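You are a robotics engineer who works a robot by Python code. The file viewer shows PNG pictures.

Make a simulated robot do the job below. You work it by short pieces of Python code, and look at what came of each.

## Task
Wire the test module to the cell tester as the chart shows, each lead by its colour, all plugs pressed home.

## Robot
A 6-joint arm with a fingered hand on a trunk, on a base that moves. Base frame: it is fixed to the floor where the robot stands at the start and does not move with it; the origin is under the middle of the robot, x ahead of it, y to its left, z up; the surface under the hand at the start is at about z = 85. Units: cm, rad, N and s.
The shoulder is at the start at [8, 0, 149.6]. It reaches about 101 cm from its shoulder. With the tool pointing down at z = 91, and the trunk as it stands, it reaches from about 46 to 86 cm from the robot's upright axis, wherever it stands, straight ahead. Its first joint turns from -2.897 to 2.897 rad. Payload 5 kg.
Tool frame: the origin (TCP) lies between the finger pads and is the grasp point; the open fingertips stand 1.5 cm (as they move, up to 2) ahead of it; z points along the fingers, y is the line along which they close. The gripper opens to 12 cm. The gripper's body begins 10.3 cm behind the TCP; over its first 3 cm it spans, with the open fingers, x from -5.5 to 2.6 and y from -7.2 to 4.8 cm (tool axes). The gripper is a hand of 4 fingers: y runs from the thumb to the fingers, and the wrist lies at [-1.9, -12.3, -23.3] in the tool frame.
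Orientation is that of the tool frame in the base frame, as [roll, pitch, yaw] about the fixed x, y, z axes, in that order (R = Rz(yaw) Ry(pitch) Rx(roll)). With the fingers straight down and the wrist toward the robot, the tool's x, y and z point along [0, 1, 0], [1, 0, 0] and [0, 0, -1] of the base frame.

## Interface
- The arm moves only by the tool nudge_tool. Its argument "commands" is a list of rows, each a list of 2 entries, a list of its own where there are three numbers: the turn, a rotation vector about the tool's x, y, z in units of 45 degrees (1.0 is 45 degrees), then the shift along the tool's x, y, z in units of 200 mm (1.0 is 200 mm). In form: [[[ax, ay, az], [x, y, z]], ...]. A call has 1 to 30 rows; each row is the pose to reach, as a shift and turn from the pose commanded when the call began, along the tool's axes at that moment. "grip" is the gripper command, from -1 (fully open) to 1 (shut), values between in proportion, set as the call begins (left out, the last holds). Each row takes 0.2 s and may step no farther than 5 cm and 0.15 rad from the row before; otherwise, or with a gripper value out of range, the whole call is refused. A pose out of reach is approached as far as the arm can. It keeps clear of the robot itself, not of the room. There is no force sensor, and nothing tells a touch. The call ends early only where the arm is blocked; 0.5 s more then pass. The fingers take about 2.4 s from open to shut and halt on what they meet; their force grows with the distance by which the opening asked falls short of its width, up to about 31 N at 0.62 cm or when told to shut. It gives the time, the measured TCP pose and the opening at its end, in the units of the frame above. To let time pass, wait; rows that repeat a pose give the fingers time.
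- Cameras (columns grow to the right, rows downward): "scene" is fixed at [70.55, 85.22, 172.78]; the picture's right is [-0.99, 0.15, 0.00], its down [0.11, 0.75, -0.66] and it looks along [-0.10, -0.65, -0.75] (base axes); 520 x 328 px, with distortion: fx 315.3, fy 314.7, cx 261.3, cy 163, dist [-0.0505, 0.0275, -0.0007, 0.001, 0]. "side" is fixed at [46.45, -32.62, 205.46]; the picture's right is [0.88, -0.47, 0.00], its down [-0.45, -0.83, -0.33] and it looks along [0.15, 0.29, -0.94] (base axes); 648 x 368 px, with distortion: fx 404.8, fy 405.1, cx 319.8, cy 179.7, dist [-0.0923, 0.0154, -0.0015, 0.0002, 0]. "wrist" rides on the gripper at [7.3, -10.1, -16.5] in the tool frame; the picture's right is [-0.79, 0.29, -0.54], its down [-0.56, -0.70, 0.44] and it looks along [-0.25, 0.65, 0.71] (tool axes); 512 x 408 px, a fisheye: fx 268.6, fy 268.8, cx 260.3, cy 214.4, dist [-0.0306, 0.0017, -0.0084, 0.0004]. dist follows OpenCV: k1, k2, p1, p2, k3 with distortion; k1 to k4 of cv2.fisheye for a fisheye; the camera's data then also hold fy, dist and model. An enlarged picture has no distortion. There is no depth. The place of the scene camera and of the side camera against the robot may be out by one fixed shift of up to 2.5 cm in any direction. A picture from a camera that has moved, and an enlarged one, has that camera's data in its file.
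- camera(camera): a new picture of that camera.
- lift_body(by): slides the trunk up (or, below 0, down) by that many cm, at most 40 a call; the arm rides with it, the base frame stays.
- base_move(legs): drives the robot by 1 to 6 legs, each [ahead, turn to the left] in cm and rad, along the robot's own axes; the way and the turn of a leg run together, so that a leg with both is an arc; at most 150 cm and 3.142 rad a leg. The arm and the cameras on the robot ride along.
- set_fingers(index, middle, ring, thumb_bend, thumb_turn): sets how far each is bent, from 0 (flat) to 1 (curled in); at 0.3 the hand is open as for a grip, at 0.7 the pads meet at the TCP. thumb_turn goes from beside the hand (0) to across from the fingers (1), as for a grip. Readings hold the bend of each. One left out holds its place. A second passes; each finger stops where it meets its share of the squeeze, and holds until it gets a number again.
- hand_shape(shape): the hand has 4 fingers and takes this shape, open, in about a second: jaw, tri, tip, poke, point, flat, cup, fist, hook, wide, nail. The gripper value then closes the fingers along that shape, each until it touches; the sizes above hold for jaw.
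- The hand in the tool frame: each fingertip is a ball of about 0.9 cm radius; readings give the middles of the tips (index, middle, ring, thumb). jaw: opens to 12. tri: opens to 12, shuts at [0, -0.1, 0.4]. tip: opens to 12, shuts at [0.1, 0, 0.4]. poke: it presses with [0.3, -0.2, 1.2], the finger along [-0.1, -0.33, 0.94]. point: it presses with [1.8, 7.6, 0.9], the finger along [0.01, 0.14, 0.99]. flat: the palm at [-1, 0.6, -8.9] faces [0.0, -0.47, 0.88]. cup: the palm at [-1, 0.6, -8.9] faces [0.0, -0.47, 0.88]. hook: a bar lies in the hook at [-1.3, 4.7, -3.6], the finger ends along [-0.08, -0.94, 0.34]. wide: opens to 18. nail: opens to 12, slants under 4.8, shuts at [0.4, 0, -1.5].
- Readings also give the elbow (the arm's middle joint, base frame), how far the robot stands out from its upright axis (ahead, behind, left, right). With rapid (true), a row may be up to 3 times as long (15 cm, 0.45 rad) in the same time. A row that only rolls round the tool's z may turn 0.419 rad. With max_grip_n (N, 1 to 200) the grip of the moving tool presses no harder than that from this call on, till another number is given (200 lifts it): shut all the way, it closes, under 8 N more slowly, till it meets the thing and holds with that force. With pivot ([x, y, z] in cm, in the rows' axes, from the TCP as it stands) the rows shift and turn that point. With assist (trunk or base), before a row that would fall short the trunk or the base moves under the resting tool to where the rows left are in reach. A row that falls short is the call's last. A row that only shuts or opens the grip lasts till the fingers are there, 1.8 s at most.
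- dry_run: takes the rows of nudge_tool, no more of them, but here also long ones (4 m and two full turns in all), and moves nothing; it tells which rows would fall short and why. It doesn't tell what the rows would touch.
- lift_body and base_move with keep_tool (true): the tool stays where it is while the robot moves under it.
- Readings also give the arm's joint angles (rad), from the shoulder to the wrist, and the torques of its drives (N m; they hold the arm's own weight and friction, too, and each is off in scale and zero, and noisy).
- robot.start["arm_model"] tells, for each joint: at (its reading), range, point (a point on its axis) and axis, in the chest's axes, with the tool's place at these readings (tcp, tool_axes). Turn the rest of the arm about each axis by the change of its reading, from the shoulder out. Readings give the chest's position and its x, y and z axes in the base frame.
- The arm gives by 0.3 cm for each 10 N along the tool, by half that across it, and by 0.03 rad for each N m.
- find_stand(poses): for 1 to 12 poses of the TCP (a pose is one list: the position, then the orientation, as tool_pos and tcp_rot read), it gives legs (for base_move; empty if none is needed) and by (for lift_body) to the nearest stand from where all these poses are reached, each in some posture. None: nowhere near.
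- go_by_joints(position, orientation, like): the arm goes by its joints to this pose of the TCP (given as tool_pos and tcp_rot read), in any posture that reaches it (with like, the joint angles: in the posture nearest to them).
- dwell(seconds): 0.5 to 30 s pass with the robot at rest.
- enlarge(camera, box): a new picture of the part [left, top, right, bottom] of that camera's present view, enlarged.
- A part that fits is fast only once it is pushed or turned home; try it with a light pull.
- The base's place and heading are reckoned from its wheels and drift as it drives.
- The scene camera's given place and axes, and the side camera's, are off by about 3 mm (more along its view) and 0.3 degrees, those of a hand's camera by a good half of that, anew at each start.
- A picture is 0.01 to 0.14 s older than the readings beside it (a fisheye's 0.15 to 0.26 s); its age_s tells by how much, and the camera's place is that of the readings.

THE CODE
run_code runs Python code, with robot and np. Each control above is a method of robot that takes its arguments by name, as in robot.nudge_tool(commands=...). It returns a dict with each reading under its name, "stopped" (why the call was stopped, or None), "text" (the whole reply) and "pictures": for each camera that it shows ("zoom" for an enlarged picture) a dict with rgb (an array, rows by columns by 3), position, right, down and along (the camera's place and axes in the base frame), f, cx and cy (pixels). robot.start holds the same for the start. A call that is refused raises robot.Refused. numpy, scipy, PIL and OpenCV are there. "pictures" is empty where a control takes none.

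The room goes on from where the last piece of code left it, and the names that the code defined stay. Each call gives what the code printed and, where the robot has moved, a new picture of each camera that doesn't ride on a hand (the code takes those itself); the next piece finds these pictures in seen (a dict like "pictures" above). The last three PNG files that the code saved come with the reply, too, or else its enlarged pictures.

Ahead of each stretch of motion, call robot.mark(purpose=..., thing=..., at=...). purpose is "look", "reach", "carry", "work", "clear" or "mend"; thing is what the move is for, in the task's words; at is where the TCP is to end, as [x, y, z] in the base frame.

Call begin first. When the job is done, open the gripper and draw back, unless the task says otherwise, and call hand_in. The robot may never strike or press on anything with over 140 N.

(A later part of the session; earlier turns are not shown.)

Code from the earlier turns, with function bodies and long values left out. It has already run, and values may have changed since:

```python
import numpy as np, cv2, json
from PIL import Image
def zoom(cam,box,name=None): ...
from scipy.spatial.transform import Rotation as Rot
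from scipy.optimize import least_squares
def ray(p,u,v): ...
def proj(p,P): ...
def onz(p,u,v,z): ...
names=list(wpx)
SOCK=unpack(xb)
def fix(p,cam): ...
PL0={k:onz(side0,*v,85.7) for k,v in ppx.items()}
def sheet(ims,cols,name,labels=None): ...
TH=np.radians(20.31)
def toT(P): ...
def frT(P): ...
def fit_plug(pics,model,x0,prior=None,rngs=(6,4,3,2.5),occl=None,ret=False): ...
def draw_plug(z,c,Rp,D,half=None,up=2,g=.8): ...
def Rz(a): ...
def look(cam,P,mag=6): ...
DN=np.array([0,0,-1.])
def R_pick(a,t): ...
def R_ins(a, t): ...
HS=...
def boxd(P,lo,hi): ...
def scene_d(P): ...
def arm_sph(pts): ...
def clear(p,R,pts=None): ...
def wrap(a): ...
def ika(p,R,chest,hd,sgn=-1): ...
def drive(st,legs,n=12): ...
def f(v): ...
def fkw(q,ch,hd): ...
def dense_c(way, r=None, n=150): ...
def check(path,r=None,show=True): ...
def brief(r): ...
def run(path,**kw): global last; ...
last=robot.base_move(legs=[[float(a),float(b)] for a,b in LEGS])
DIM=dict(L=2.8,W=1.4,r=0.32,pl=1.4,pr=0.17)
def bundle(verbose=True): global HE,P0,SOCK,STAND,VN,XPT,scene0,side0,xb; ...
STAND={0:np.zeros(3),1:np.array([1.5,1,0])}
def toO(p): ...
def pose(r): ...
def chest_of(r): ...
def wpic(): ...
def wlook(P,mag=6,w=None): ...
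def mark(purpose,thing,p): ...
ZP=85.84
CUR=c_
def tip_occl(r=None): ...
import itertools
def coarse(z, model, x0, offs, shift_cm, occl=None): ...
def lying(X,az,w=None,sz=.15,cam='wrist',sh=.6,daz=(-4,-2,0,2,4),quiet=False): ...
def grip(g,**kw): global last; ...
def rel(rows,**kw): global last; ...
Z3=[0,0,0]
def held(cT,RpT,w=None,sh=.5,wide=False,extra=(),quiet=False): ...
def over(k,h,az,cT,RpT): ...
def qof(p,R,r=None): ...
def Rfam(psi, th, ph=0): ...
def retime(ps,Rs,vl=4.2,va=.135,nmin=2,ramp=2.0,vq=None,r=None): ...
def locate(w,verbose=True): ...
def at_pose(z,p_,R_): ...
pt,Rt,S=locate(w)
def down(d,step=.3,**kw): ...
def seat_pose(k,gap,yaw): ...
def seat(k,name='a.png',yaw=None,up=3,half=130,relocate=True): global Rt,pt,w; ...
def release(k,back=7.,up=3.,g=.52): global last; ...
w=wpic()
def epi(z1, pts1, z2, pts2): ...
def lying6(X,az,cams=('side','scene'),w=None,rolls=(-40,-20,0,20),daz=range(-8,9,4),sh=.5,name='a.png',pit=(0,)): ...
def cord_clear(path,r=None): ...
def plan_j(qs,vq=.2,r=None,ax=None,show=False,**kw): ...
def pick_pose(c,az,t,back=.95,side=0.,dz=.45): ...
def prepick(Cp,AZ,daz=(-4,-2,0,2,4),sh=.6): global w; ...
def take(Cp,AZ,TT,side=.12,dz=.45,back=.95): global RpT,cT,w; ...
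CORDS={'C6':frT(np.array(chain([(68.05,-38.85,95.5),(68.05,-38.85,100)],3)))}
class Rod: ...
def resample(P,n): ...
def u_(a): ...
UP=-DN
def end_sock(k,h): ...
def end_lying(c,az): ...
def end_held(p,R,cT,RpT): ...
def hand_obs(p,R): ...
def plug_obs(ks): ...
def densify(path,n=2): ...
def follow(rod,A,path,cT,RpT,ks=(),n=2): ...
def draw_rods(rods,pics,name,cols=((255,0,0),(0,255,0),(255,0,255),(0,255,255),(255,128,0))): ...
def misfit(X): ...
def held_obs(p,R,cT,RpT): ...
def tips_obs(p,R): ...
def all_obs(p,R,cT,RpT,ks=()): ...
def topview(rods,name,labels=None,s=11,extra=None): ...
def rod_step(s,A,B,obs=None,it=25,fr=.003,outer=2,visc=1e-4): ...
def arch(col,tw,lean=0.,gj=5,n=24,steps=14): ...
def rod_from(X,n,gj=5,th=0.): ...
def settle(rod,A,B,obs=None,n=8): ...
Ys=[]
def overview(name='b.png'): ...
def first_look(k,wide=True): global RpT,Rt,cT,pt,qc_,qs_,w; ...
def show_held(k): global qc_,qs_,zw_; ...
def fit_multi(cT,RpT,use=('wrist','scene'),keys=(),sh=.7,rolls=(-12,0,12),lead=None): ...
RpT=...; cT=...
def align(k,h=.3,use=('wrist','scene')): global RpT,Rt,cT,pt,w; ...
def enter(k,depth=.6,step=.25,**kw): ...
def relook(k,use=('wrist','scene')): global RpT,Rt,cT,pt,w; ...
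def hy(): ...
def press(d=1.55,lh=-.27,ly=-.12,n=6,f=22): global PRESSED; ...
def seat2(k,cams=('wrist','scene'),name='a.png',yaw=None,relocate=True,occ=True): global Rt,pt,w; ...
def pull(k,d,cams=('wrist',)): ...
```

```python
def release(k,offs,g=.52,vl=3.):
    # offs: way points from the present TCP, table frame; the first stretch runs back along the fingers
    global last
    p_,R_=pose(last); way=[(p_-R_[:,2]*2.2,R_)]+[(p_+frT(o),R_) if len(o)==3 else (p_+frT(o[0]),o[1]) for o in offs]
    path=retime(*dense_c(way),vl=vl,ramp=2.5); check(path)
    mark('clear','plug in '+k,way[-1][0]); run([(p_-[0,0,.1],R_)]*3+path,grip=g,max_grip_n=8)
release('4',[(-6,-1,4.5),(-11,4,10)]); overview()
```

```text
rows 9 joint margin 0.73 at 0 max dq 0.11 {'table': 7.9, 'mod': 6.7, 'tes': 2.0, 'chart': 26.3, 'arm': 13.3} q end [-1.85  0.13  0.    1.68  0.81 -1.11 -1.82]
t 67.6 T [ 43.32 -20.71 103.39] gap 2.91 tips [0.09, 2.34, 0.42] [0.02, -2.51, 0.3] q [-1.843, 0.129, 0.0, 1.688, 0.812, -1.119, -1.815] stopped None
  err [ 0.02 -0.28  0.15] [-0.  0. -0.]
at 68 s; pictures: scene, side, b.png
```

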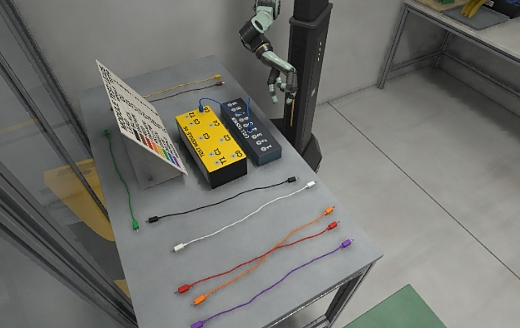

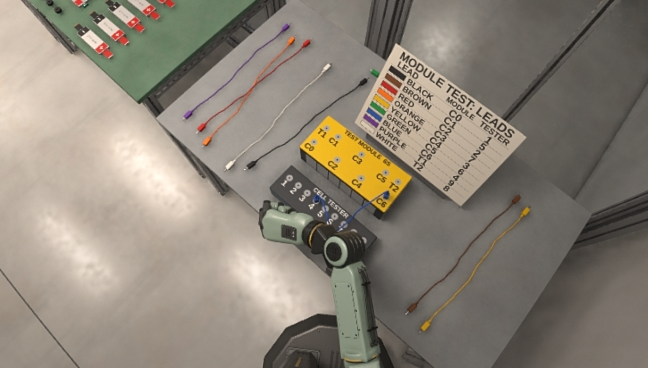

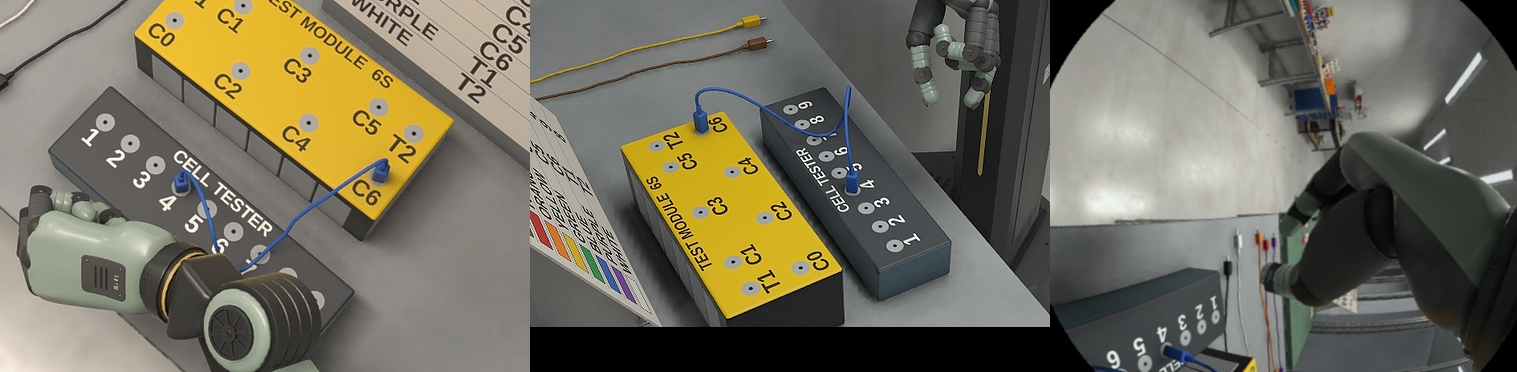

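```python
def col_clear(pts,ch,hd):
    A=arm_sph(pts)[2:]; P=(A[:,:3]-ch)@Rz(hd); return float((boxd(P*[1,1,0],(-24,-10.5,-1),(-5.5,10.5,1))-A[:,3]).min())
ch,hd=chest_of(last)
for q in ([-2.122,0.347,0,1.41,-0.86,-1.419,0.278],[-1.08,-0.27,0,2.01,0.59,-1.91,-0.69],[-1.983,0.478,0,1.232,-0.949,-1.4,0.215],[-1.843,0.129,0,1.688,0.812,-1.119,-1.815]):
    p,R=fkw(np.array(q),ch,hd); print(round(col_clear(ika(p,R,ch,hd)[2],ch,hd),1),end=' ')
def score(p,R,c,hdT,zs=np.arange(155.3,124,-3)):
    ok=[]
    for z_ in zs:
        ch=frT([c[0],c[1],z_]); q,m,pts=ika(p,R,ch,TH+np.radians(hdT))
        if m>.07 and col_clear(pts,ch,TH+np.radians(hdT))>1.5 and min((v-arm_sph(pts)[:,3]).min() for v in scene_d(arm_sph(pts)[:,:3]).values())>1.5: ok.append(int(z_))
    return '%d-%d'%(min(ok),max(ok)) if ok else '  ---  '
def ins(k,az,t=46,h=1.8): return SOCK[k]+[0,0,h],R_ins(az,t)
tests={'white_n':(frT([47.3,5.6,86.3]),R_pick(182,46)),'orange_n':(frT([48,17.3,86.3]),R_pick(188,46)),'red_n':(frT([50.4,22.4,86.3]),R_pick(183,46)),'purple_n':(frT([50.5,29.4,86.3]),R_pick(181,46)),
'green':(frT([104,-7.5,86.4]),R_pick(92,0)),'freeR':(frT([75,-61,86.3]),R_pick(0,46)),'8_135':ins('8',135),'8_200':ins('8',200),'7_90':ins('7',90),'7_135':ins('7',135),'6_135':ins('6',135),'T2_90':ins('T2',90),'C5_90':ins('C5',90),'C3_90':ins('C3',90)}
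stands=[((10,-25),-30),((10,-25),0),((10,-25),30),((8,-15),-30),((12,-15),0),((14,-35),-40),((14,-35),0),((18,-10),-20)]
print(); print(' '*9,stands)
for n,(p,R) in tests.items(): print(n.ljust(9),'        '.join(score(p,R,c,h) for c,h in stands))
```

```text
0.4 4.6 2.2 5.2 
          [((10, -25), -30), ((10, -25), 0), ((10, -25), 30), ((8, -15), -30), ((12, -15), 0), ((14, -35), -40), ((14, -35), 0), ((18, -10), -20)]
white_n   137-149        143-152        146-152        146-152        152-155        137-146        137-152        155-155
orange_n  128-140        131-143        137-146        137-143        143-152        125-131        131-140        146-155
red_n     125-134        125-140        128-140        128-140        134-149          ---          128-134        137-155
purple_n  125-125        125-134        125-137        125-134        128-146          ---            ---          131-152
green       ---            ---            ---            ---          125-125          ---            ---          128-140
freeR     134-155        134-155        134-155        131-152        134-155        134-155        134-155        137-155
8_135       ---            ---          131-155        128-143        128-155          ---            ---          131-155
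8_200     152-155        155-155          ---          155-155          ---          140-155        149-155          ---  
7_90      128-155        131-137        131-140        128-155          ---          131-155        131-143          ---  
7_135       ---            ---          134-155        131-137        134-143        140-155          ---          134-137
6_135       ---            ---            ---            ---            ---          137-155          ---            ---  
T2_90     131-155        131-155        131-155        128-155        131-155        131-155        131-155        134-155
C5_90     128-155        131-155        131-155        128-155        131-155        131-155        131-155        134-155
C3_90     128-155        131-155        128-155        128-155        131-155        131-155        131-155        134-155
at 68 s; pictures: none, as the robot has not moved
```

```python
keys=['white_n','orange_n','red_n','freeR','8_135','8_200','7_90','7_135','6_135','T2_90','C3_90']
print(' '*16,'  '.join(k.ljust(7) for k in keys))
for c in ((2,-20),(5,-20),(8,-20),(2,-30),(6,-30),(10,-30)):
    for h in (-70,-45,-20):
        print(str((c,h)).ljust(16),'  '.join(score(*tests[k],c,h) for k in keys))
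```

```text
white_n  orange_n  red_n    freeR    8_135    8_200    7_90     7_135    6_135    T2_90    C3_90  
((2, -20), -70)  134-134    ---      ---    128-149  125-155  140-155  125-155  125-155  125-155  125-155  125-155
((2, -20), -45)  137-140  125-128    ---    128-149  125-155  146-155  125-155  125-155  128-155  125-155  125-155
((2, -20), -20)  140-146  131-134  125-128  128-149  125-155  149-155  125-155  128-155  128-143  125-155  125-155
((5, -20), -70)  137-140  125-125    ---    128-152  125-155  143-155  125-155  125-155  128-155  125-155  125-155
((5, -20), -45)  140-146  128-134  125-125  131-152  128-155  149-155  125-155  131-143  131-143  125-155  125-155
((5, -20), -20)  143-149  134-137  125-134  131-152  128-143  152-155  125-155  131-137  134-134  128-155  125-155
((8, -20), -70)  137-143  125-131  125-125  131-152  131-155  146-155  125-155  131-155  131-155  125-155  125-155
((8, -20), -45)  140-149  131-137  125-131  131-155  131-137  152-155  125-155  134-134  134-134  128-155  128-155
((8, -20), -20)  143-152  134-143  125-137  131-155  131-134  155-155  128-155    ---      ---    128-155  128-155
((2, -30), -70)  125-128    ---      ---    128-152  125-155  134-155  125-155  125-155  125-155  125-155  125-152
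((2, -30), -45)  128-134    ---      ---    131-152  128-155  137-155  125-155  128-155  125-155  125-155  125-155
((2, -30), -20)  131-140    ---      ---    131-155  131-140  140-155  125-155  131-140  131-143  125-155  125-155
((6, -30), -70)  128-134    ---      ---    131-155  128-155  137-155  125-155  128-155  128-155  125-155  125-155
((6, -30), -45)  131-140    ---      ---    131-155  134-140  140-155  125-155  134-155  131-155  125-155  125-155
((6, -30), -20)  134-146  125-131    ---    131-155    ---    146-155  125-155    ---    134-134  128-155  125-155
((10, -30), -70) 131-140    ---      ---    131-155  134-155  140-155  125-155  134-155  131-155  125-155  125-155
((10, -30), -45) 134-146  125-131    ---    134-155    ---    143-155  125-155    ---    137-155  128-155  128-155
((10, -30), -20) 137-149  128-137  125-131  134-155    ---    149-155  128-155    ---      ---    131-155  128-155
at 68 s; pictures: none, as the robot has not moved
```

```python
keys=['white_n','orange_n','red_n','freeR','8_135','8_200','7_90','7_135','6_135','T2_90','C3_90']
for c,h in (((11,-13),-84),((11,-9),-84),((12,-9),-90),((10,-11),-75)): print(str((c,h)).ljust(16),'  '.join(score(*tests[k],c,h) for k in keys))
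def base_now():
    c,h=chest_of(last); return np.r_[toT(c)[:2],h-TH]
def solve_legs(goal,hg,a1,a3,guess):
    st=base_now(); hg=np.radians(hg)
    mk=lambda v:[(a1,v[0]),(v[1],0),(a3,hg-st[2]-v[0])]
    v=least_squares(lambda v:drive(st,mk(v))[-1][:2]-goal,guess).x; return mk(v)
def sweep(q,legs,z_=None,extra=None):
    z_=z_ or chest_of(last)[0][2]; mins={}
    for x,y,h in drive(base_now(),legs):
        c=frT([x,y,z_]); p_,R_=fkw(q,c,h+TH); pts=ika(p_,R_,c,h+TH)[2]; cl=clear(p_,R_,pts); A=np.vstack([np.c_[HS[:,:3]@R_.T+p_,HS[:,3]],arm_sph(pts)])
        cl['wall']=min((toT(A[:,:3])[:,1]-A[:,3]).min()+110,y+110-34); cl['legs']=min(np.hypot(43.1-x,-87.7-y),np.hypot(43-x,33.5-y))-31
        for k,C in CORDS.items(): cl[k]=(np.linalg.norm(A[:,None,:3]-C[None],axis=2)-A[:,3:]).min()
        for k in cl: mins[k]=round(float(min(mins.get(k,99),cl[k])),1)
    print('sweep',mins)
rodB=arch('blue',0) ; rodB=rod_from(Ys[0],30); CORDS={'blue':frT(Ys[0])}
GOAL,HG=np.array([11,-10.]),-82
LEGS=solve_legs(GOAL,HG,-5,-8,[-.6,-45]); print(np.round(LEGS,3))
chB=frT([*GOAL,155.3]); pT=frT([52,5.6,107.]); qT,m,_=ika(pT-[0,0,14],R_pick(182,46),chB-[0,0,14],TH+np.radians(HG)); print(qT.round(2),m)
sweep(qT,LEGS); path=plan_j([qT],show=True)
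```

```text
((11, -13), -84) 143-149  134-140  125-134  131-152  125-155  152-155  125-155  128-155  131-155  125-155  125-155
((11, -9), -84)  146-149  137-140  131-137  128-149  125-155  152-152  125-155  125-155  128-155  125-155  125-155
((12, -9), -90)  146-149  140-143    ---    128-149  125-155    ---    125-155  125-155  128-155  125-155  125-155
((10, -11), -75) 146-149  137-140  128-137  131-149  125-155  152-155  125-155  128-155  131-155  128-155  125-155
[[ -5.     -0.615]
 [-45.121   0.   ]
 [ -8.      0.145]]
[-1.63  0.58  0.    1.06  0.92 -2.1  -0.82] -0.09320120493188977
sweep {'table': 21.4, 'mod': 12.2, 'tes': 15.5, 'chart': 20.8, 'arm': 21.1, 'wall': 8.6, 'legs': 5.7, 'blue': 5.5}
rows 14 joint margin -0.09 at 13 max dq 0.08 {'table': 14.2, 'mod': 18.1, 'tes': 9.6, 'chart': 27.0, 'arm': 21.8} q end [-1.63  0.58  0.    1.06  0.92 -2.1  -0.82]
  cord blue [5, 5, 4, 3, 3, 3, 3, 4, 5, 5, 6, 7, 8, 8]
   [ 43.3 -20.8 103. ]  z [ 0.35  0.56 -0.75]
   [ 42.4 -22.8 100.4]  z [ 0.11  0.39 -0.92]
   [ 41.6 -26.1 100. ]  z [-0.17  0.15 -0.97]
   [ 41.4 -30.4 102.3]  z [-0.43 -0.11 -0.9 ]
   [ 42.1 -34.9 106.5]  z [-0.62 -0.33 -0.72]
   [ 42.3 -35.3 106.9]  z [-0.63 -0.35 -0.69]
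at 68 s; pictures: none, as the robot has not moved
```

```python
qT=np.array([-1.63,0.66,0,1.02,0.9,-1.88,-0.82]); q0=qof(*pose(last)); qm=(q0+qT)/2+[0,.1,0,.08,0,0,0]
sweep(qT,LEGS); path=plan_j([qm,qT],show=True)
c=chest_of(last); ok=min(col_clear(ika(p,R,*c)[2],*c) for p,R in path); print(ok)
Cw=frT([46.34,5.6,ZP]); mark('reach','near plug of the white lead',Cw+[0,0,.5])
run(path)
if np.linalg.norm(pose(last)[0]-path[-1][0])<1:
    last=robot.base_move(legs=[[float(a),float(b)] for a,b in LEGS]); brief(last); print(base_now(),last['text'][-300:])
    w=wpic(); im=w['rgb'].copy()
    for k in names:
        uv=proj(w,SOCK[k])[0]; cv2.circle(im,(int(uv[0]),int(uv[1])),1,(255,0,0),-1)
    for P in (Cw,XPT['orange_n'],XPT['red_n'],XPT['purple_n']):
        uv=proj(w,P)[0]; cv2.circle(im,(int(uv[0]),int(uv[1])),1,(0,255,0),-1)
    Image.fromarray(cv2.resize(im,None,fx=1.5,fy=1.5)).save('a.png')
```

```text
sweep {'table': 22.7, 'mod': 13.1, 'tes': 16.9, 'chart': 19.0, 'arm': 20.4, 'wall': 8.6, 'legs': 5.7, 'blue': 5.3}
rows 13 joint margin 0.13 at 12 max dq 0.13 {'table': 18.4, 'mod': 17.5, 'tes': 12.9, 'chart': 26.9, 'arm': 24.3} q end [-1.63  0.66  0.    1.02  0.9  -1.88 -0.82]
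   [ 43.9 -20.2 104.1]  z [ 0.36  0.57 -0.74]
   [ 48.6 -17.7 110. ]  z [ 0.14  0.43 -0.89]
   [ 49.5 -20.6 110.3]  z [-0.13  0.21 -0.97]
   [ 48.8 -25.  109.1]  z [-0.4  -0.02 -0.91]
   [ 47.4 -28.5 108.2]  z [-0.57 -0.16 -0.8 ]
   [ 47.4 -28.5 108.2]  z [-0.57 -0.16 -0.8 ]
5.045643666927923
t 70.5 T [ 47.5  -28.41 108.04] gap 2.91 tips [0.09, 2.34, 0.42] [0.02, -2.51, 0.3] q [-1.63, 0.667, 0.0, 1.005, 0.901, -1.88, -0.826] stopped None
  err [ 0.05  0.1  -0.12] [-0.002  0.003  0.003]
t 76.7 T [ 61.82   7.95 108.11] gap 2.91 tips [0.09, 2.34, 0.42] [0.02, -2.51, 0.3] q [-1.63, 0.668, 0.0, 1.004, 0.899, -1.88, -0.829] stopped None
[ 12.594 -10.548  -1.45 ] 6, 2.04, -0.24, 0.1]
elbow: [42.22, 1.19, 125.72]
trunk travel left (down, up): [-83.2, 0.8]
robot x, y, heading: [13.77, -6.2, -1.105]
stands out: [29.6, 29.6, 67.6, 33.8]
chest position: [14.07, -6.21, 155.15]
chest axes: [[0.4501, -0.893, -0.0016], [0.893, 0.4501, 0.0001], [0.0007, -0.0015, 1.0]]
at 77 s; pictures: scene, side, a.png
```

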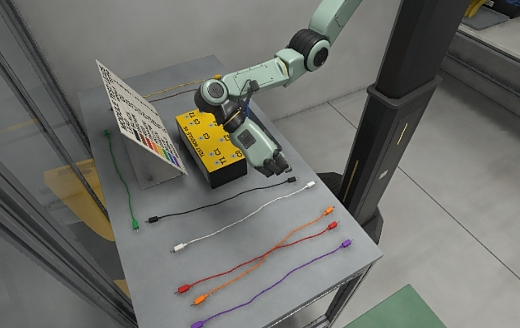

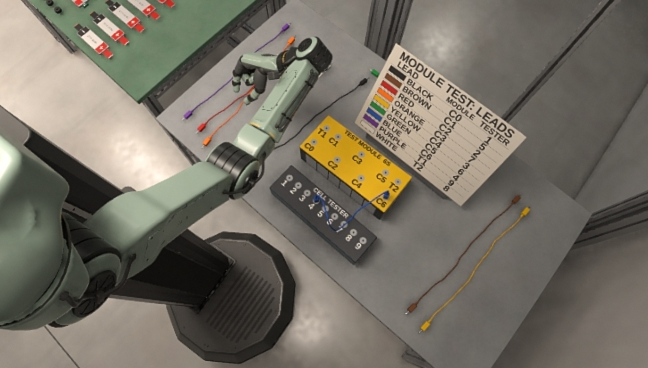

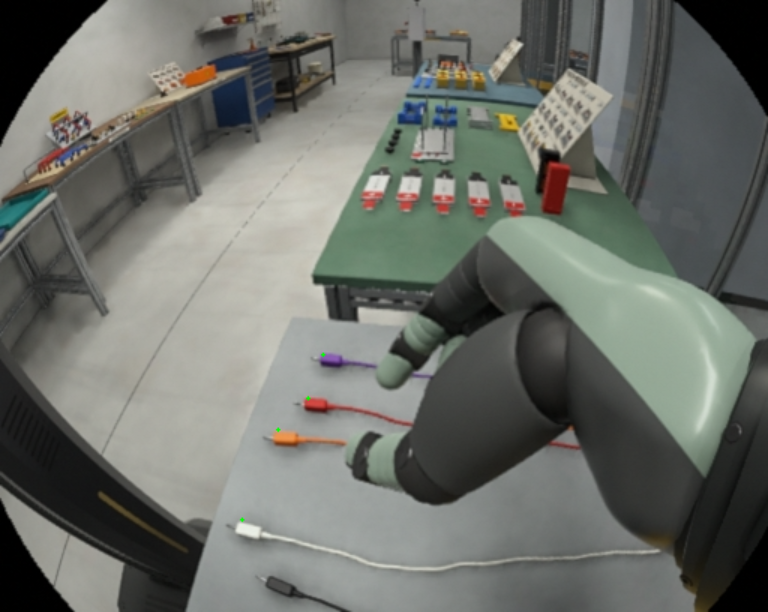

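```python
def update_stand(meas,true,wts=None,prior_rot=.02):
    # meas: points as seen with the present stand estimate; true: their world places
    global STAND
    M=np.array(meas)[:,:2]; T_=np.array(true)[:,:2]; c=M.mean(0); R2=lambda a:Rz(a)[:2,:2]
    s=least_squares(lambda x:np.r_[((M-c)@R2(x[2]).T+c+x[:2]-T_).ravel()/.05,x[2]/prior_rot],np.zeros(3)); x=s.x
    o=STAND[CUR]; STAND[CUR]=np.r_[R2(x[2])@(o[:2]-c)+c+x[:2],o[2]+x[2]]
    print('stand',CUR,STAND[CUR],'resid',(s.fun[:-1]*.05).round(2),'dz',(np.array(meas)[:,2]-np.array(true)[:,2]).round(2))
def new_stand():
    global CUR
    STAND[CUR+1]=STAND[CUR].copy(); CUR+=1
new_stand()
KN={'purple_n':(XPT['purple_n'],181),'red_n':(XPT['red_n'],183),'orange_n':(XPT['orange_n'],188)}
ims=[]
for k,az in (('white_n',183),('black_n',172)):
    X=np.r_[PL0[k+'_fit'][:2],ZP]
    a=lying(X,az,cam='side',sz=.01,daz=range(-8,9,2)); print(k); ims.append(a[2]); KN[k]=(a[0],a[1])
    a=lying(X,az,cam='scene',sz=.01,daz=range(-8,9,2)); ims.append(a[2])
sheet(ims,4,'b.png')
off=onz(w,247/1.5,531/1.5,ZP)-KN['white_n'][0]; off[2]=0; print(toT(off))
ms=[];ims=[]
for k,(X,az) in KN.items():
    a=lying(X+off,az,w,sz=.02,sh=.8); ms.append(a[0]); ims.append(a[2][60:300,60:300])
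sheet(ims,5,'a.png')
update_stand(ms,[v[0] for v in KN.values()]); print(base_now())
overview('c.png')
```

```text
lying T [46.5   6.55 85.84] az 174.5 rms 0.78 score 0.49
white_n
lying T [46.31  5.54 85.84] az 181.4 rms 0.44 score 0.62
lying T [51.44  0.94 85.84] az 170.6 rms 0.70 score 0.49
black_n
lying T [50.93  0.57 85.84] az 172.0 rms 0.62 score 0.88
[ 0.741 -2.027  0.   ]
lying T [50.98 28.47 85.83] az 179.7 rms 0.53 score 0.66
lying T [50.77 21.41 85.83] az 183.2 rms 0.63 score 0.69
lying T [48.46 16.26 85.84] az 188.2 rms 0.59 score 0.50
lying T [47.58  4.54 85.83] az 180.6 rms 0.36 score 0.49
lying T [52.25 -0.48 85.83] az 171.9 rms 0.81 score 0.65
stand 2 [0.298 0.667 0.025] resid [-0.16  0.32 -0.08  0.31  0.02  0.27  0.32 -0.73 -0.1  -0.17] dz [-0.01 -0.01 -0.   -0.01 -0.01]
[11.811 -9.911 -1.434]
at 77 s; pictures: b.png, a.png, c.png
```

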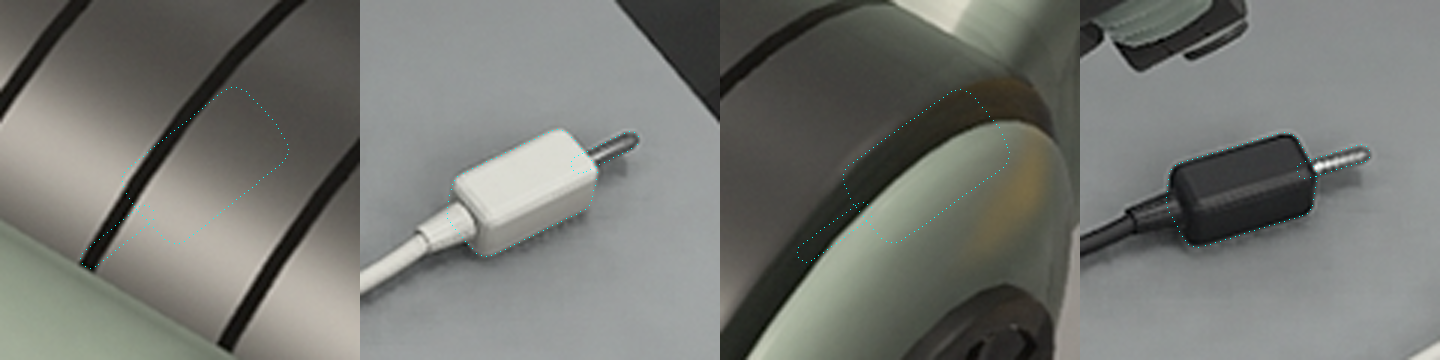

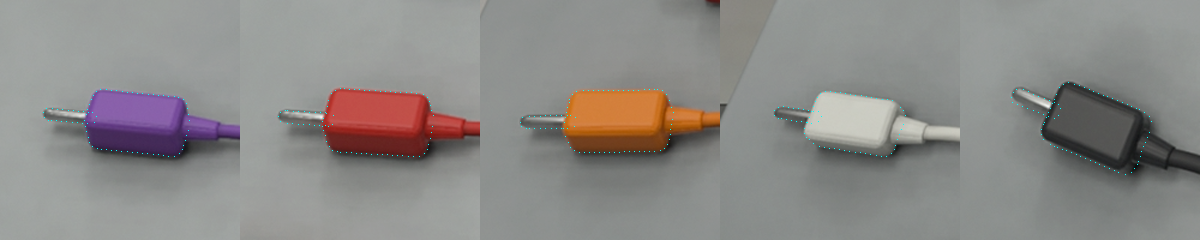

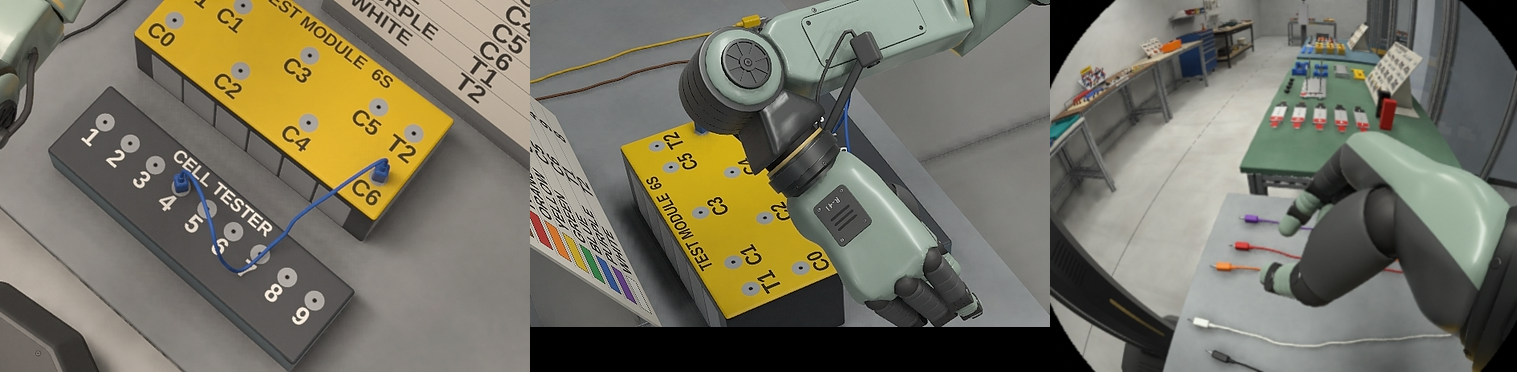

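```python
KN['white_n']=(frT([46.32,5.57,ZP]),181.5); KN['black_n']=(frT([50.94,.6,ZP]),172)
STAND[2]=STAND[1].copy(); update_stand(ms,[v[0] for v in KN.values()]); print(base_now())
OVS=fix(zoom('side',[270,135,420,265]),'side'); OVC=fix(zoom('scene',[165,70,295,175]),'scene')
def ov_s(pts): return np.array(pts,float)+[60,0]
def ov_c(pts): return np.array(pts,float)-[530,0]
def fit_cord(X,A,B,traces,n=24):
    # bend a start shape onto traced picture points, keeping length and smoothness
    X=resample(X,n)[0]; X[0]=A; X[-1]=B; l=43.2/n
    for it in range(6):
        s=np.linspace(0,n,200); Wm=np.array([np.interp(s,np.arange(n+1),e) for e in np.eye(n+1)]).T; D=Wm@X; cons=[]
        for z,u in traces:
            j=np.linalg.norm(proj(z,frT(D))[None]-u[:,None],axis=2).argmin(1)
            for a,jj in zip(u,j): o,d=ray(z,*a); cons.append((Wm[jj],toT(o),toT(d)))
        Wc=np.array([c[0] for c in cons]); O=np.array([c[1] for c in cons]); Dd=np.array([c[2] for c in cons])
        def rs(v):
            Y=X.copy(); Y[1:-1]=v.reshape(-1,3); Z=np.vstack([Y[0]-UP*l,Y,Y[-1]-UP*l])
            return np.r_[np.cross(Wc@Y-O,Dd).ravel()/.15,(np.linalg.norm(np.diff(Y,axis=0),axis=1)-l)/.15,np.diff(Z,3,axis=0).ravel()/.35]
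        X[1:-1]=least_squares(rs,X[1:-1].ravel(),max_nfev=10).x.reshape(-1,3)
    return X
Xb=fit_cord(Ys[0],end_sock('C6',0)[0],end_sock('4',0)[0],[(OVS,ov_s([(383,161),(350,181),(320,200),(295,217),(280,240),(258,262),(237,272),(222,262),(212,235),(203,200),(192,178)])),(OVC,ov_c([(699,100),(712,90),(740,93),(770,110),(800,130),(822,136),(840,125),(848,100),(849,87),(848,140)]))])
print(Xb.round(1).tolist()); CORDS={'blue':frT(Xb)}; draw_rods([Xb],[OVS,OVC],'a.png')
```

```text
stand 2 [-0.132  0.896  0.012] resid [-0.02  0.08 -0.02  0.04  0.01  0.   -0.02 -0.06  0.05 -0.07] dz [-0.01 -0.01 -0.   -0.01 -0.01]
[11.35  -9.693 -1.447]
[[68.0, -38.8, 98.7], [67.5, -38.6, 100.2], [66.2, -38.1, 100.9], [64.6, -37.6, 100.7], [63.1, -37.1, 99.9], [61.7, -36.5, 98.8], [60.4, -36.0, 97.4], [59.2, -35.6, 95.8], [57.9, -35.4, 94.2], [56.4, -35.3, 92.7], [54.5, -34.9, 91.9], [52.7, -34.6, 92.3], [51.2, -34.3, 93.7], [50.4, -33.9, 95.7], [50.2, -33.4, 97.6], [50.4, -32.6, 99.4], [50.8, -31.5, 101.0], [51.6, -30.1, 102.1], [52.6, -28.8, 102.6], [53.7, -27.6, 102.3], [54.6, -26.8, 101.2], [54.8, -26.1, 99.7], [54.7, -25.3, 98.1], [54.7, -24.4, 96.5], [54.8, -23.9, 94.9]]
at 77 s; pictures: a.png
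```

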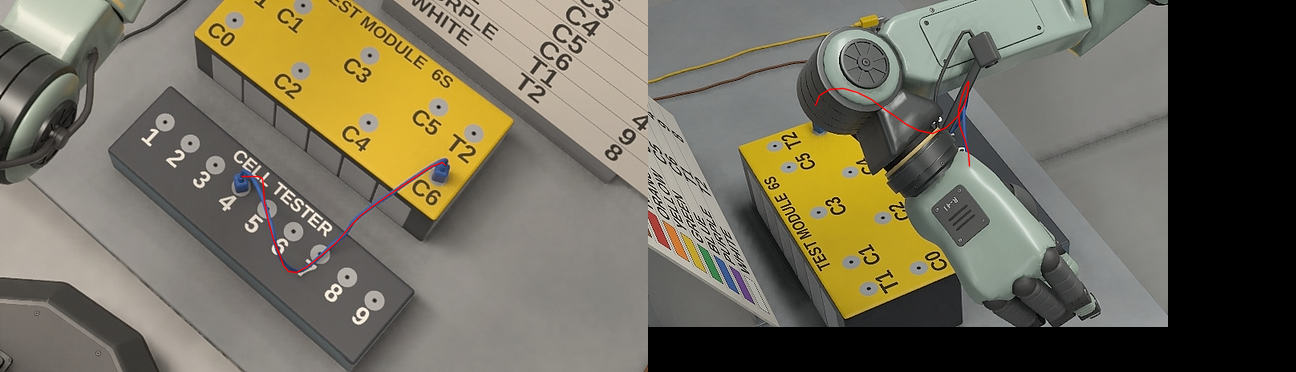

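```python
cN=np.array([.25,-.12,1.1]); RpN=Rot.from_euler('y',-46,degrees=True).as_matrix()@np.diag([1,-1,-1.])
def laid(k,c,az,mid,n=24):
    # cord from socket k to a plug lying at c, relaxed in twist
    A=end_sock(k,0); B=end_lying(c,az); d=np.array(mid,float)-A[0]; d[2]=0; d/=np.linalg.norm(d)
    X,L_=resample([A[0],A[0]+UP*2+d*.3,A[0]+UP*4+d*5,mid,B[0]+B[1]*5-[0,0,.4],B[0]],n); rod=Rod(X,9.3,gj=1e-4,L=43.2)
    for i in range(8): rod.step(A,B,fr=3e-4)
    h=min(range(0,360,5),key=lambda h:abs(wrap(rod.twist(np.vstack([UP,np.diff(rod.X,axis=0)/np.linalg.norm(np.diff(rod.X,axis=0),axis=1)[:,None],-B[1]]),end_sock(k,h),B))))
    rod.th=0; rod.gj=5/43.2; return rod,h
def sim_second(k1,c,az,mid,k2,lean,vias,offs=(-40,0,40),ks=()):
    out=[];pre=[]
    for o in offs:
        rod,h=laid(k1,c,az,mid); B=end_lying(c,az)
        for v in np.linspace(0,o,4): rod.step(end_sock(k1,h+v),B)
        A=end_sock(k1,h+o); X1=rod.X.copy()
        p0,R0=pick_pose(frT([*c,ZP]),az,46); pe,Re=over(k2,-1.4,lean,cN,RpN)
        fake=dict(tool_pos=toO(p0),tcp_rot=Rot.from_matrix(Rz(-STAND[CUR][2])@R0).as_euler('xyz'))
        way=[(p0+[0,0,4],R0)]+[(frT(P),Rfam(a,b)) for P,a,b in vias]+[(pe+[0,0,7],Re),(pe,Re)]
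        for p,R in retime(*dense_c(way,fake),vl=1.5,va=.09): rod.step(A,end_held(p,R,cN,RpN),all_obs(p,R,cN,RpN,ks),outer=1)
        pre.append(rod.X.copy()); settle(rod,A,end_held(pe,Re,cN,RpN),plug_obs(ks),n=10); out.append(rod.X.copy())
    return X1,pre,out
ims=[]
for c,az,mid in (((74,-61),0,(56,-55,88)),((76,-58),-25,(60,-50,89))):
    X1,pre,out=sim_second('8',c,az,mid,'T2',100,[((74,-52,104),-45,0)],ks=('C6',))
    ims.append(topview(out+pre[1:2]+[X1],None,['-40','0','40','in hand','start']))
sheet(ims,2,'a.png')
```

```text
at 77 s; pictures: a.png
```

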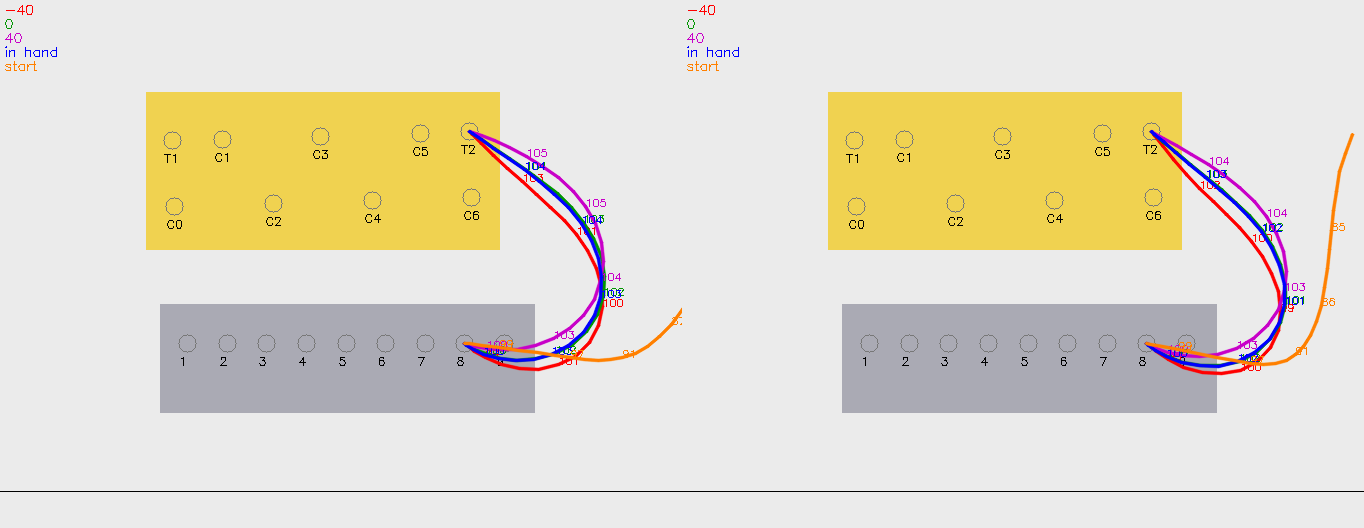

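```python
def trunk_for(poses,zs=np.arange(155.3,122,-.5)):
    ch,hd=chest_of(last); o=[]
    for z_ in zs:
        c=np.r_[ch[:2],z_]; o.append(min(min(ika(p,R,c,hd)[1],(col_clear(ika(p,R,c,hd)[2],c,hd)-1)/10) for p,R in poses))
    k=int(np.argmax(o)); print('trunk',zs[k],'margin %.2f'%o[k],'ok',[float(z_) for z_,m in zip(zs,o) if m>.06][::4]); return zs[k]
def lift_to(z_):
    global last
    last=robot.lift_body(by=float(z_-chest_of(last)[0][2])); brief(last)
def prepose(Pk,Rk): return Pk-Rk[:,2]*2.2+[0,0,1.0]
Cp,AZ,TT=KN['white_n'][0],181.5,46
Pk,Rk=pick_pose(Cp,AZ,TT); pre=prepose(Pk,Rk); zt=trunk_for([(Pk,Rk),(pre,Rk)]); print(clear(Pk,Rk))
lift_to(zt)
path=plan_j([qof(pre-Rk[:,2]*1.5+[0,0,1.5],Rk),qof(pre,Rk)],vl=3.5)
if check(path,show=False)>.03:
    run(path,grip=.6); Cp,AZ=prepick(Cp,AZ)
```

```text
trunk 150.3 margin 0.17 ok [151.3, 149.3, 147.3]
{'table': 0.7, 'mod': 2.4, 'tes': 7.5, 'chart': 17.9}
t 77.9 T [ 60.55   9.04 103.4 ] gap 2.91 tips [0.09, 2.34, 0.42] [0.02, -2.51, 0.3] q [-1.63, 0.668, 0.0, 1.005, 0.899, -1.88, -0.827] stopped None
rows 8 joint margin 0.11 at 5 max dq 0.07 {'table': 3.2, 'mod': 4.7, 'tes': 9.7, 'chart': 17.7, 'arm': 5.0} q end [-1.65  0.56  0.    0.69  0.8  -1.84 -1.14]
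t 80.1 T [48.87  5.67 88.73] gap 2.54 tips [0.1, 2.07, 0.43] [-0.04, -2.17, 0.33] q [-1.651, 0.569, 0.0, 0.674, 0.796, -1.831, -1.143] stopped None
  err [ 0.01  0.05 -0.07] [-0.002 -0.003  0.003]
lying T [46.41  5.97 85.84] az 180.8 rms 0.41 score 0.59
at 80 s; pictures: scene, side, a.png
```

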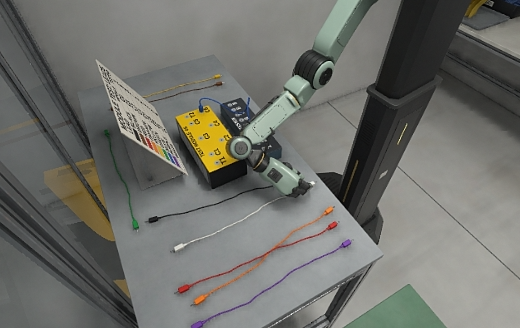

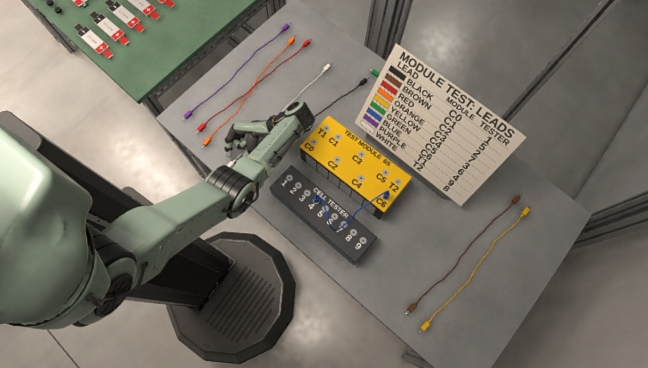

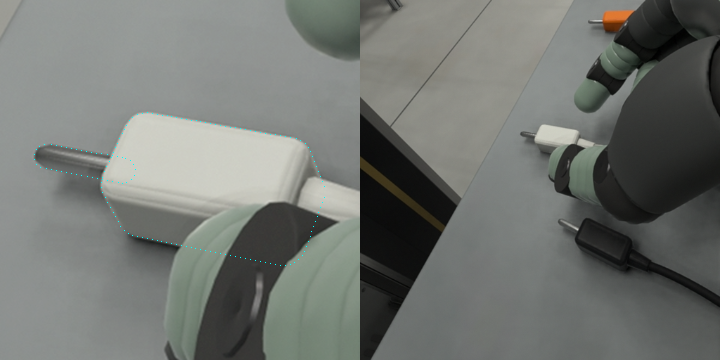

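```python
take(Cp,AZ,TT,dz=.38,back=.72)
```

```text
t 81.4 T [47.3   6.1  86.32] gap 2.58 tips [0.1, 2.07, 0.43] [0.25, -2.21, 0.31] q [-1.658, 0.541, 0.0, 0.646, 0.803, -1.773, -1.168] stopped None
  err [0.17 0.   0.1 ] [ 0.002 -0.001 -0.006]
t 82.1 T [47.28  6.07 86.32] gap 1.56 tips [0.21, 1.62, 0.49] [0.2, -1.75, 0.3] q [-1.658, 0.539, 0.0, 0.649, 0.803, -1.773, -1.166] stopped None
held c [ 0.23 -0.05  1.07] pitch 47.1 yaw 0.0 roll 1.0 rms 0.33 score 0.56
at 82 s; pictures: scene, side, a.png
```

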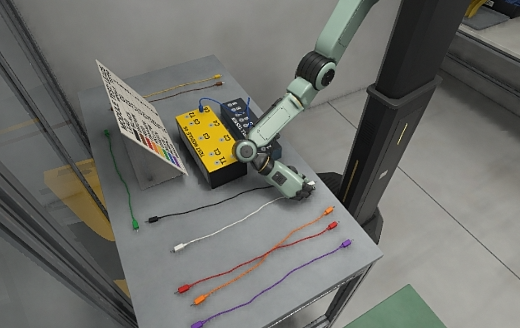

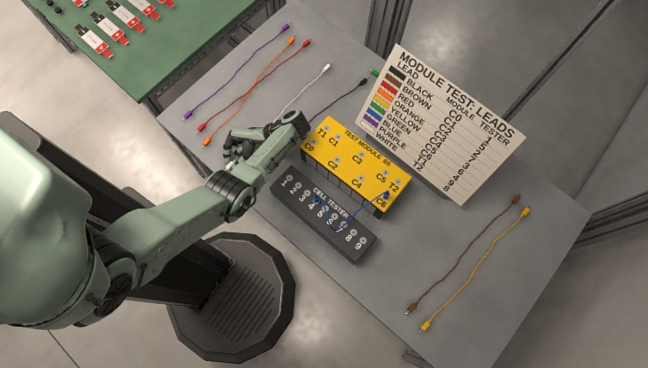

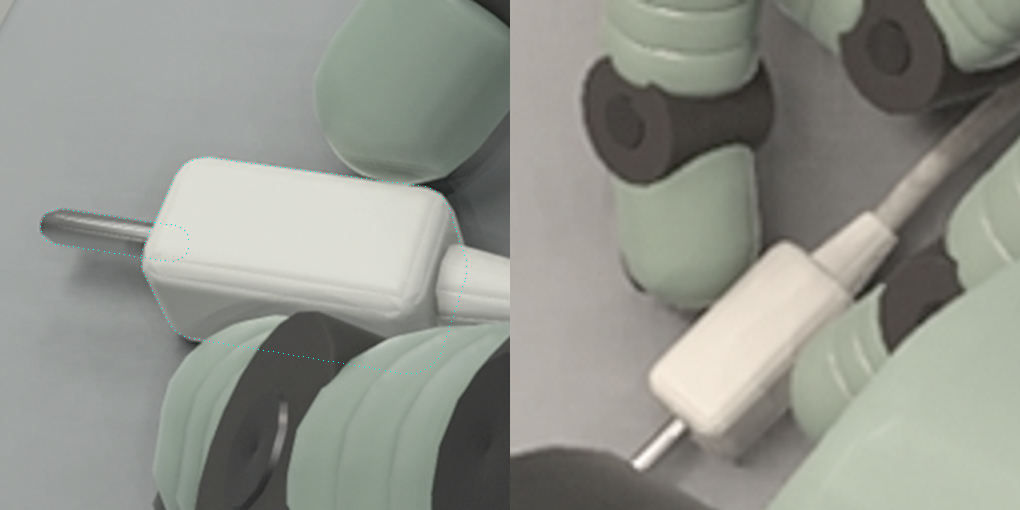

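```python
grip(1,max_grip_n=15); w=wpic(); cT,RpT,im=held(cT,RpT,w); Image.fromarray(im).save('a.png')
ch,hd=chest_of(last); print(toT(ch))
def feas(P,psis,ths,phs=(0,),z_=None,top=4):
    c=ch if z_ is None else np.r_[ch[:2],z_]; o=[]
    for a,b,d in itertools.product(psis,ths,phs):
        q,m,pts=ika(frT(P),Rfam(a,b,d),c,hd); o.append((round(min(m,(col_clear(pts,c,hd)-1)/10),2),a,b,d,q.round(2).tolist()))
    o.sort(key=lambda t:-t[0]); print(P); [print('   ',t) for t in o[:top]]
for P in ([52,3,110],[52,0,125],[55,-5,140],[60,-30,146],[66,-55,140],[66,-58,124],[52,-55,108]): feas(P,range(0,121,15),(-44,-30,-15),top=3)
```

```text
t 82.9 T [47.19  6.15 86.27] gap 1.23 tips [0.33, 1.24, 0.34] [0.26, -1.36, 0.3] q [-1.656, 0.539, 0.0, 0.648, 0.803, -1.773, -1.168] stopped None
held c [ 0.26 -0.11  1.04] pitch 47.0 yaw -1.2 roll 2.1 rms 0.53 score 0.58
[ 11.347  -9.373 150.32 ]
[52, 3, 110]
    (np.float64(0.25), 120, -44, 0, [-1.51, 0.01, 0.0, 2.24, 0.92, -1.75, -1.87])
    (np.float64(0.22), 60, -15, 0, [-1.82, 0.07, 0.0, 2.35, 0.22, -1.76, -0.65])
    (np.float64(0.22), 105, -44, 0, [-1.61, -0.09, 0.0, 2.35, 0.71, -1.56, -1.68])
[52, 0, 125]
    (np.float64(0.0), 105, -44, 0, [-1.5, 0.26, 0.0, 2.56, 0.88, -2.0, -1.31])
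    (np.float64(-0.06), 120, -44, 0, [-1.42, 0.33, 0.0, 2.43, 1.14, -2.06, -1.44])
    (np.float64(-0.09), 90, -44, 0, [-1.65, 0.22, 0.0, 2.65, 0.55, -1.96, -1.18])
[55, -5, 140]
    (np.float64(-0.17), 120, -44, 0, [-1.29, 0.78, 0.0, 2.33, 1.49, -2.18, -1.05])
    (-0.19, 15, -44, 0, [-2.16, 0.78, 0.0, 2.35, -1.19, -2.18, -1.0])
    (-0.21, 0, -44, 0, [-2.18, 0.81, 0.0, 2.19, -1.38, -2.16, -0.85])
[60, -30, 146]
    (np.float64(-0.17), 90, -44, 0, [-0.8, 0.97, 0.0, 2.12, 1.44, -2.18, -1.08])
    (np.float64(-0.2), 75, -44, 0, [-0.84, 0.95, 0.0, 2.27, 1.22, -2.21, -0.92])
    (np.float64(-0.2), 105, -44, 0, [-0.79, 0.99, 0.0, 1.96, 1.62, -2.2, -1.24])
[66, -55, 140]
    (np.float64(0.12), 0, -44, 0, [-0.94, 0.86, 0.0, 1.98, -0.21, -1.89, -0.94])
    (np.float64(0.1), 15, -44, 0, [-0.84, 0.85, 0.0, 2.01, 0.11, -1.91, -1.05])
    (np.float64(0.1), 30, -44, 0, [-0.73, 0.86, 0.0, 1.98, 0.43, -1.91, -1.16])
[66, -58, 124]
    (np.float64(0.48), 0, -44, 0, [-0.89, 0.56, 0.0, 1.92, -0.15, -1.53, -0.9])
    (np.float64(0.47), 15, -44, 0, [-0.78, 0.54, 0.0, 1.94, 0.15, -1.54, -1.12])
    (np.float64(0.43), 30, -44, 0, [-0.68, 0.56, 0.0, 1.9, 0.44, -1.58, -1.34])
[52, -55, 108]
    (np.float64(0.49), 30, -44, 0, [-0.48, 0.09, 0.0, 2.08, 0.6, -1.4, -1.62])
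    (np.float64(0.48), 15, -30, 0, [-0.55, 0.18, 0.0, 2.06, 0.4, -1.53, -1.2])
    (np.float64(0.47), 0, -30, 0, [-0.65, 0.16, 0.0, 2.1, 0.15, -1.46, -0.93])
at 83 s; pictures: scene, side, a.png
```

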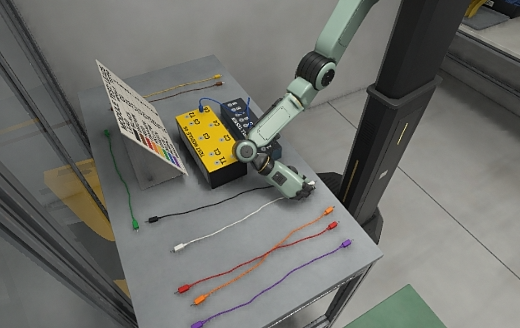

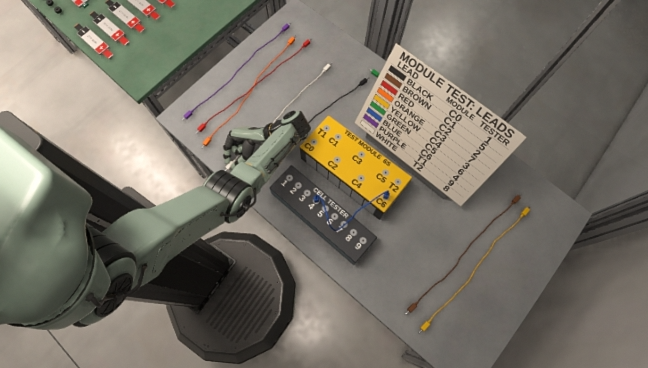

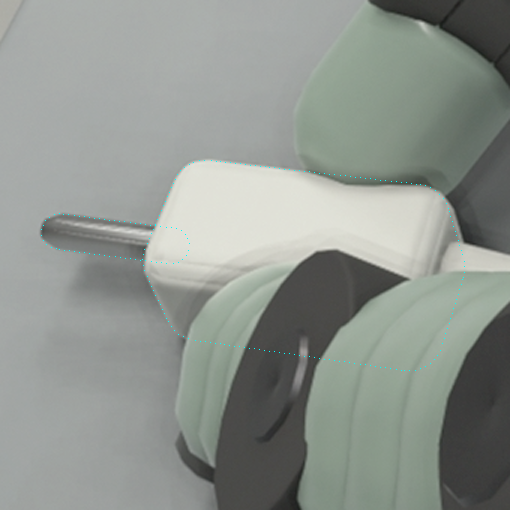

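```python
mark('carry','white lead to tester socket 8',SOCK['8']+[0,0,4.5])
lift_to(155.6); ch,hd=chest_of(last); w=wpic(); cT,RpT,im=held(cT,RpT,w); Image.fromarray(im).save('a.png')
for P in ([58,5,110],[65,2,126],[70,-5,139],[71,-28,141],[70,-58,138],[64,-62,122],[52,-54,106]): feas(P,range(0,121,15),(-60,-44,-30,-15),top=3)
```

```text
t 84.1 T [47.17  6.06 91.45] gap 1.1 tips [0.18, 1.4, 0.45] [0.13, -1.47, 0.32] q [-1.656, 0.536, 0.0, 0.649, 0.803, -1.772, -1.169] stopped None
held c [ 0.14 -0.07  1.09] pitch 46.9 yaw -4.5 roll 0.8 rms 0.30 score 0.66
[58, 5, 110]
    (np.float64(0.59), 120, -60, 0, [-1.5, -0.04, 0.0, 1.98, 1.04, -1.39, -2.31])
    (np.float64(0.48), 105, -60, 0, [-1.62, -0.15, 0.0, 2.09, 0.83, -1.1, -2.09])
    (np.float64(0.48), 105, -44, 0, [-1.63, -0.01, 0.0, 2.09, 0.71, -1.4, -1.78])
[65, 2, 126]
    (np.float64(0.35), 105, -60, 0, [-1.51, 0.2, 0.0, 2.22, 0.81, -1.5, -1.79])
    (np.float64(0.35), 120, -60, 0, [-1.42, 0.29, 0.0, 2.07, 1.07, -1.66, -1.97])
    (np.float64(0.33), 90, -44, 0, [-1.63, 0.31, 0.0, 2.23, 0.52, -1.68, -1.36])
[70, -5, 139]
    (np.float64(0.28), 90, -60, 0, [-1.45, 0.5, 0.0, 2.29, 0.65, -1.7, -1.47])
    (0.25, 45, -60, 0, [-1.9, 0.51, 0.0, 2.26, -0.48, -1.65, -1.05])
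    (np.float64(0.25), 105, -60, 0, [-1.34, 0.55, 0.0, 2.15, 0.97, -1.75, -1.62])
[71, -28, 141]
    (np.float64(0.32), 15, -60, 0, [-1.56, 0.59, 0.0, 2.17, -0.64, -1.69, -1.0])
    (np.float64(0.3), 0, -60, 0, [-1.63, 0.66, 0.0, 2.0, -0.92, -1.71, -0.83])
    (np.float64(0.27), 30, -60, 0, [-1.44, 0.55, 0.0, 2.29, -0.3, -1.7, -1.14])
[70, -58, 138]
    (np.float64(0.59), 0, -60, 0, [-1.0, 0.65, 0.0, 1.89, -0.38, -1.42, -1.0])
    (np.float64(0.59), 15, -60, 0, [-0.89, 0.61, 0.0, 1.97, -0.03, -1.42, -1.22])
    (np.float64(0.56), 30, -60, 0, [-0.77, 0.61, 0.0, 1.96, 0.32, -1.45, -1.42])
[64, -62, 122]
    (np.float64(0.71), 45, -60, 0, [-0.51, 0.39, 0.0, 1.77, 0.81, -1.3, -1.95])
    (np.float64(0.7), 0, -60, 0, [-0.87, 0.34, 0.0, 1.86, -0.29, -1.07, -0.98])
    (np.float64(0.69), 30, -60, 0, [-0.62, 0.33, 0.0, 1.88, 0.5, -1.14, -1.67])
[52, -54, 106]
    (0.67, 45, -60, 0, [-0.37, -0.04, 0.0, 1.85, 0.99, -1.18, -2.32])
    (np.float64(0.62), 15, -30, 0, [-0.57, 0.08, 0.0, 1.95, 0.4, -1.33, -1.27])
    (np.float64(0.62), 30, -44, 0, [-0.5, 0.0, 0.0, 1.95, 0.62, -1.21, -1.73])
at 84 s; pictures: scene, side, a.png
```

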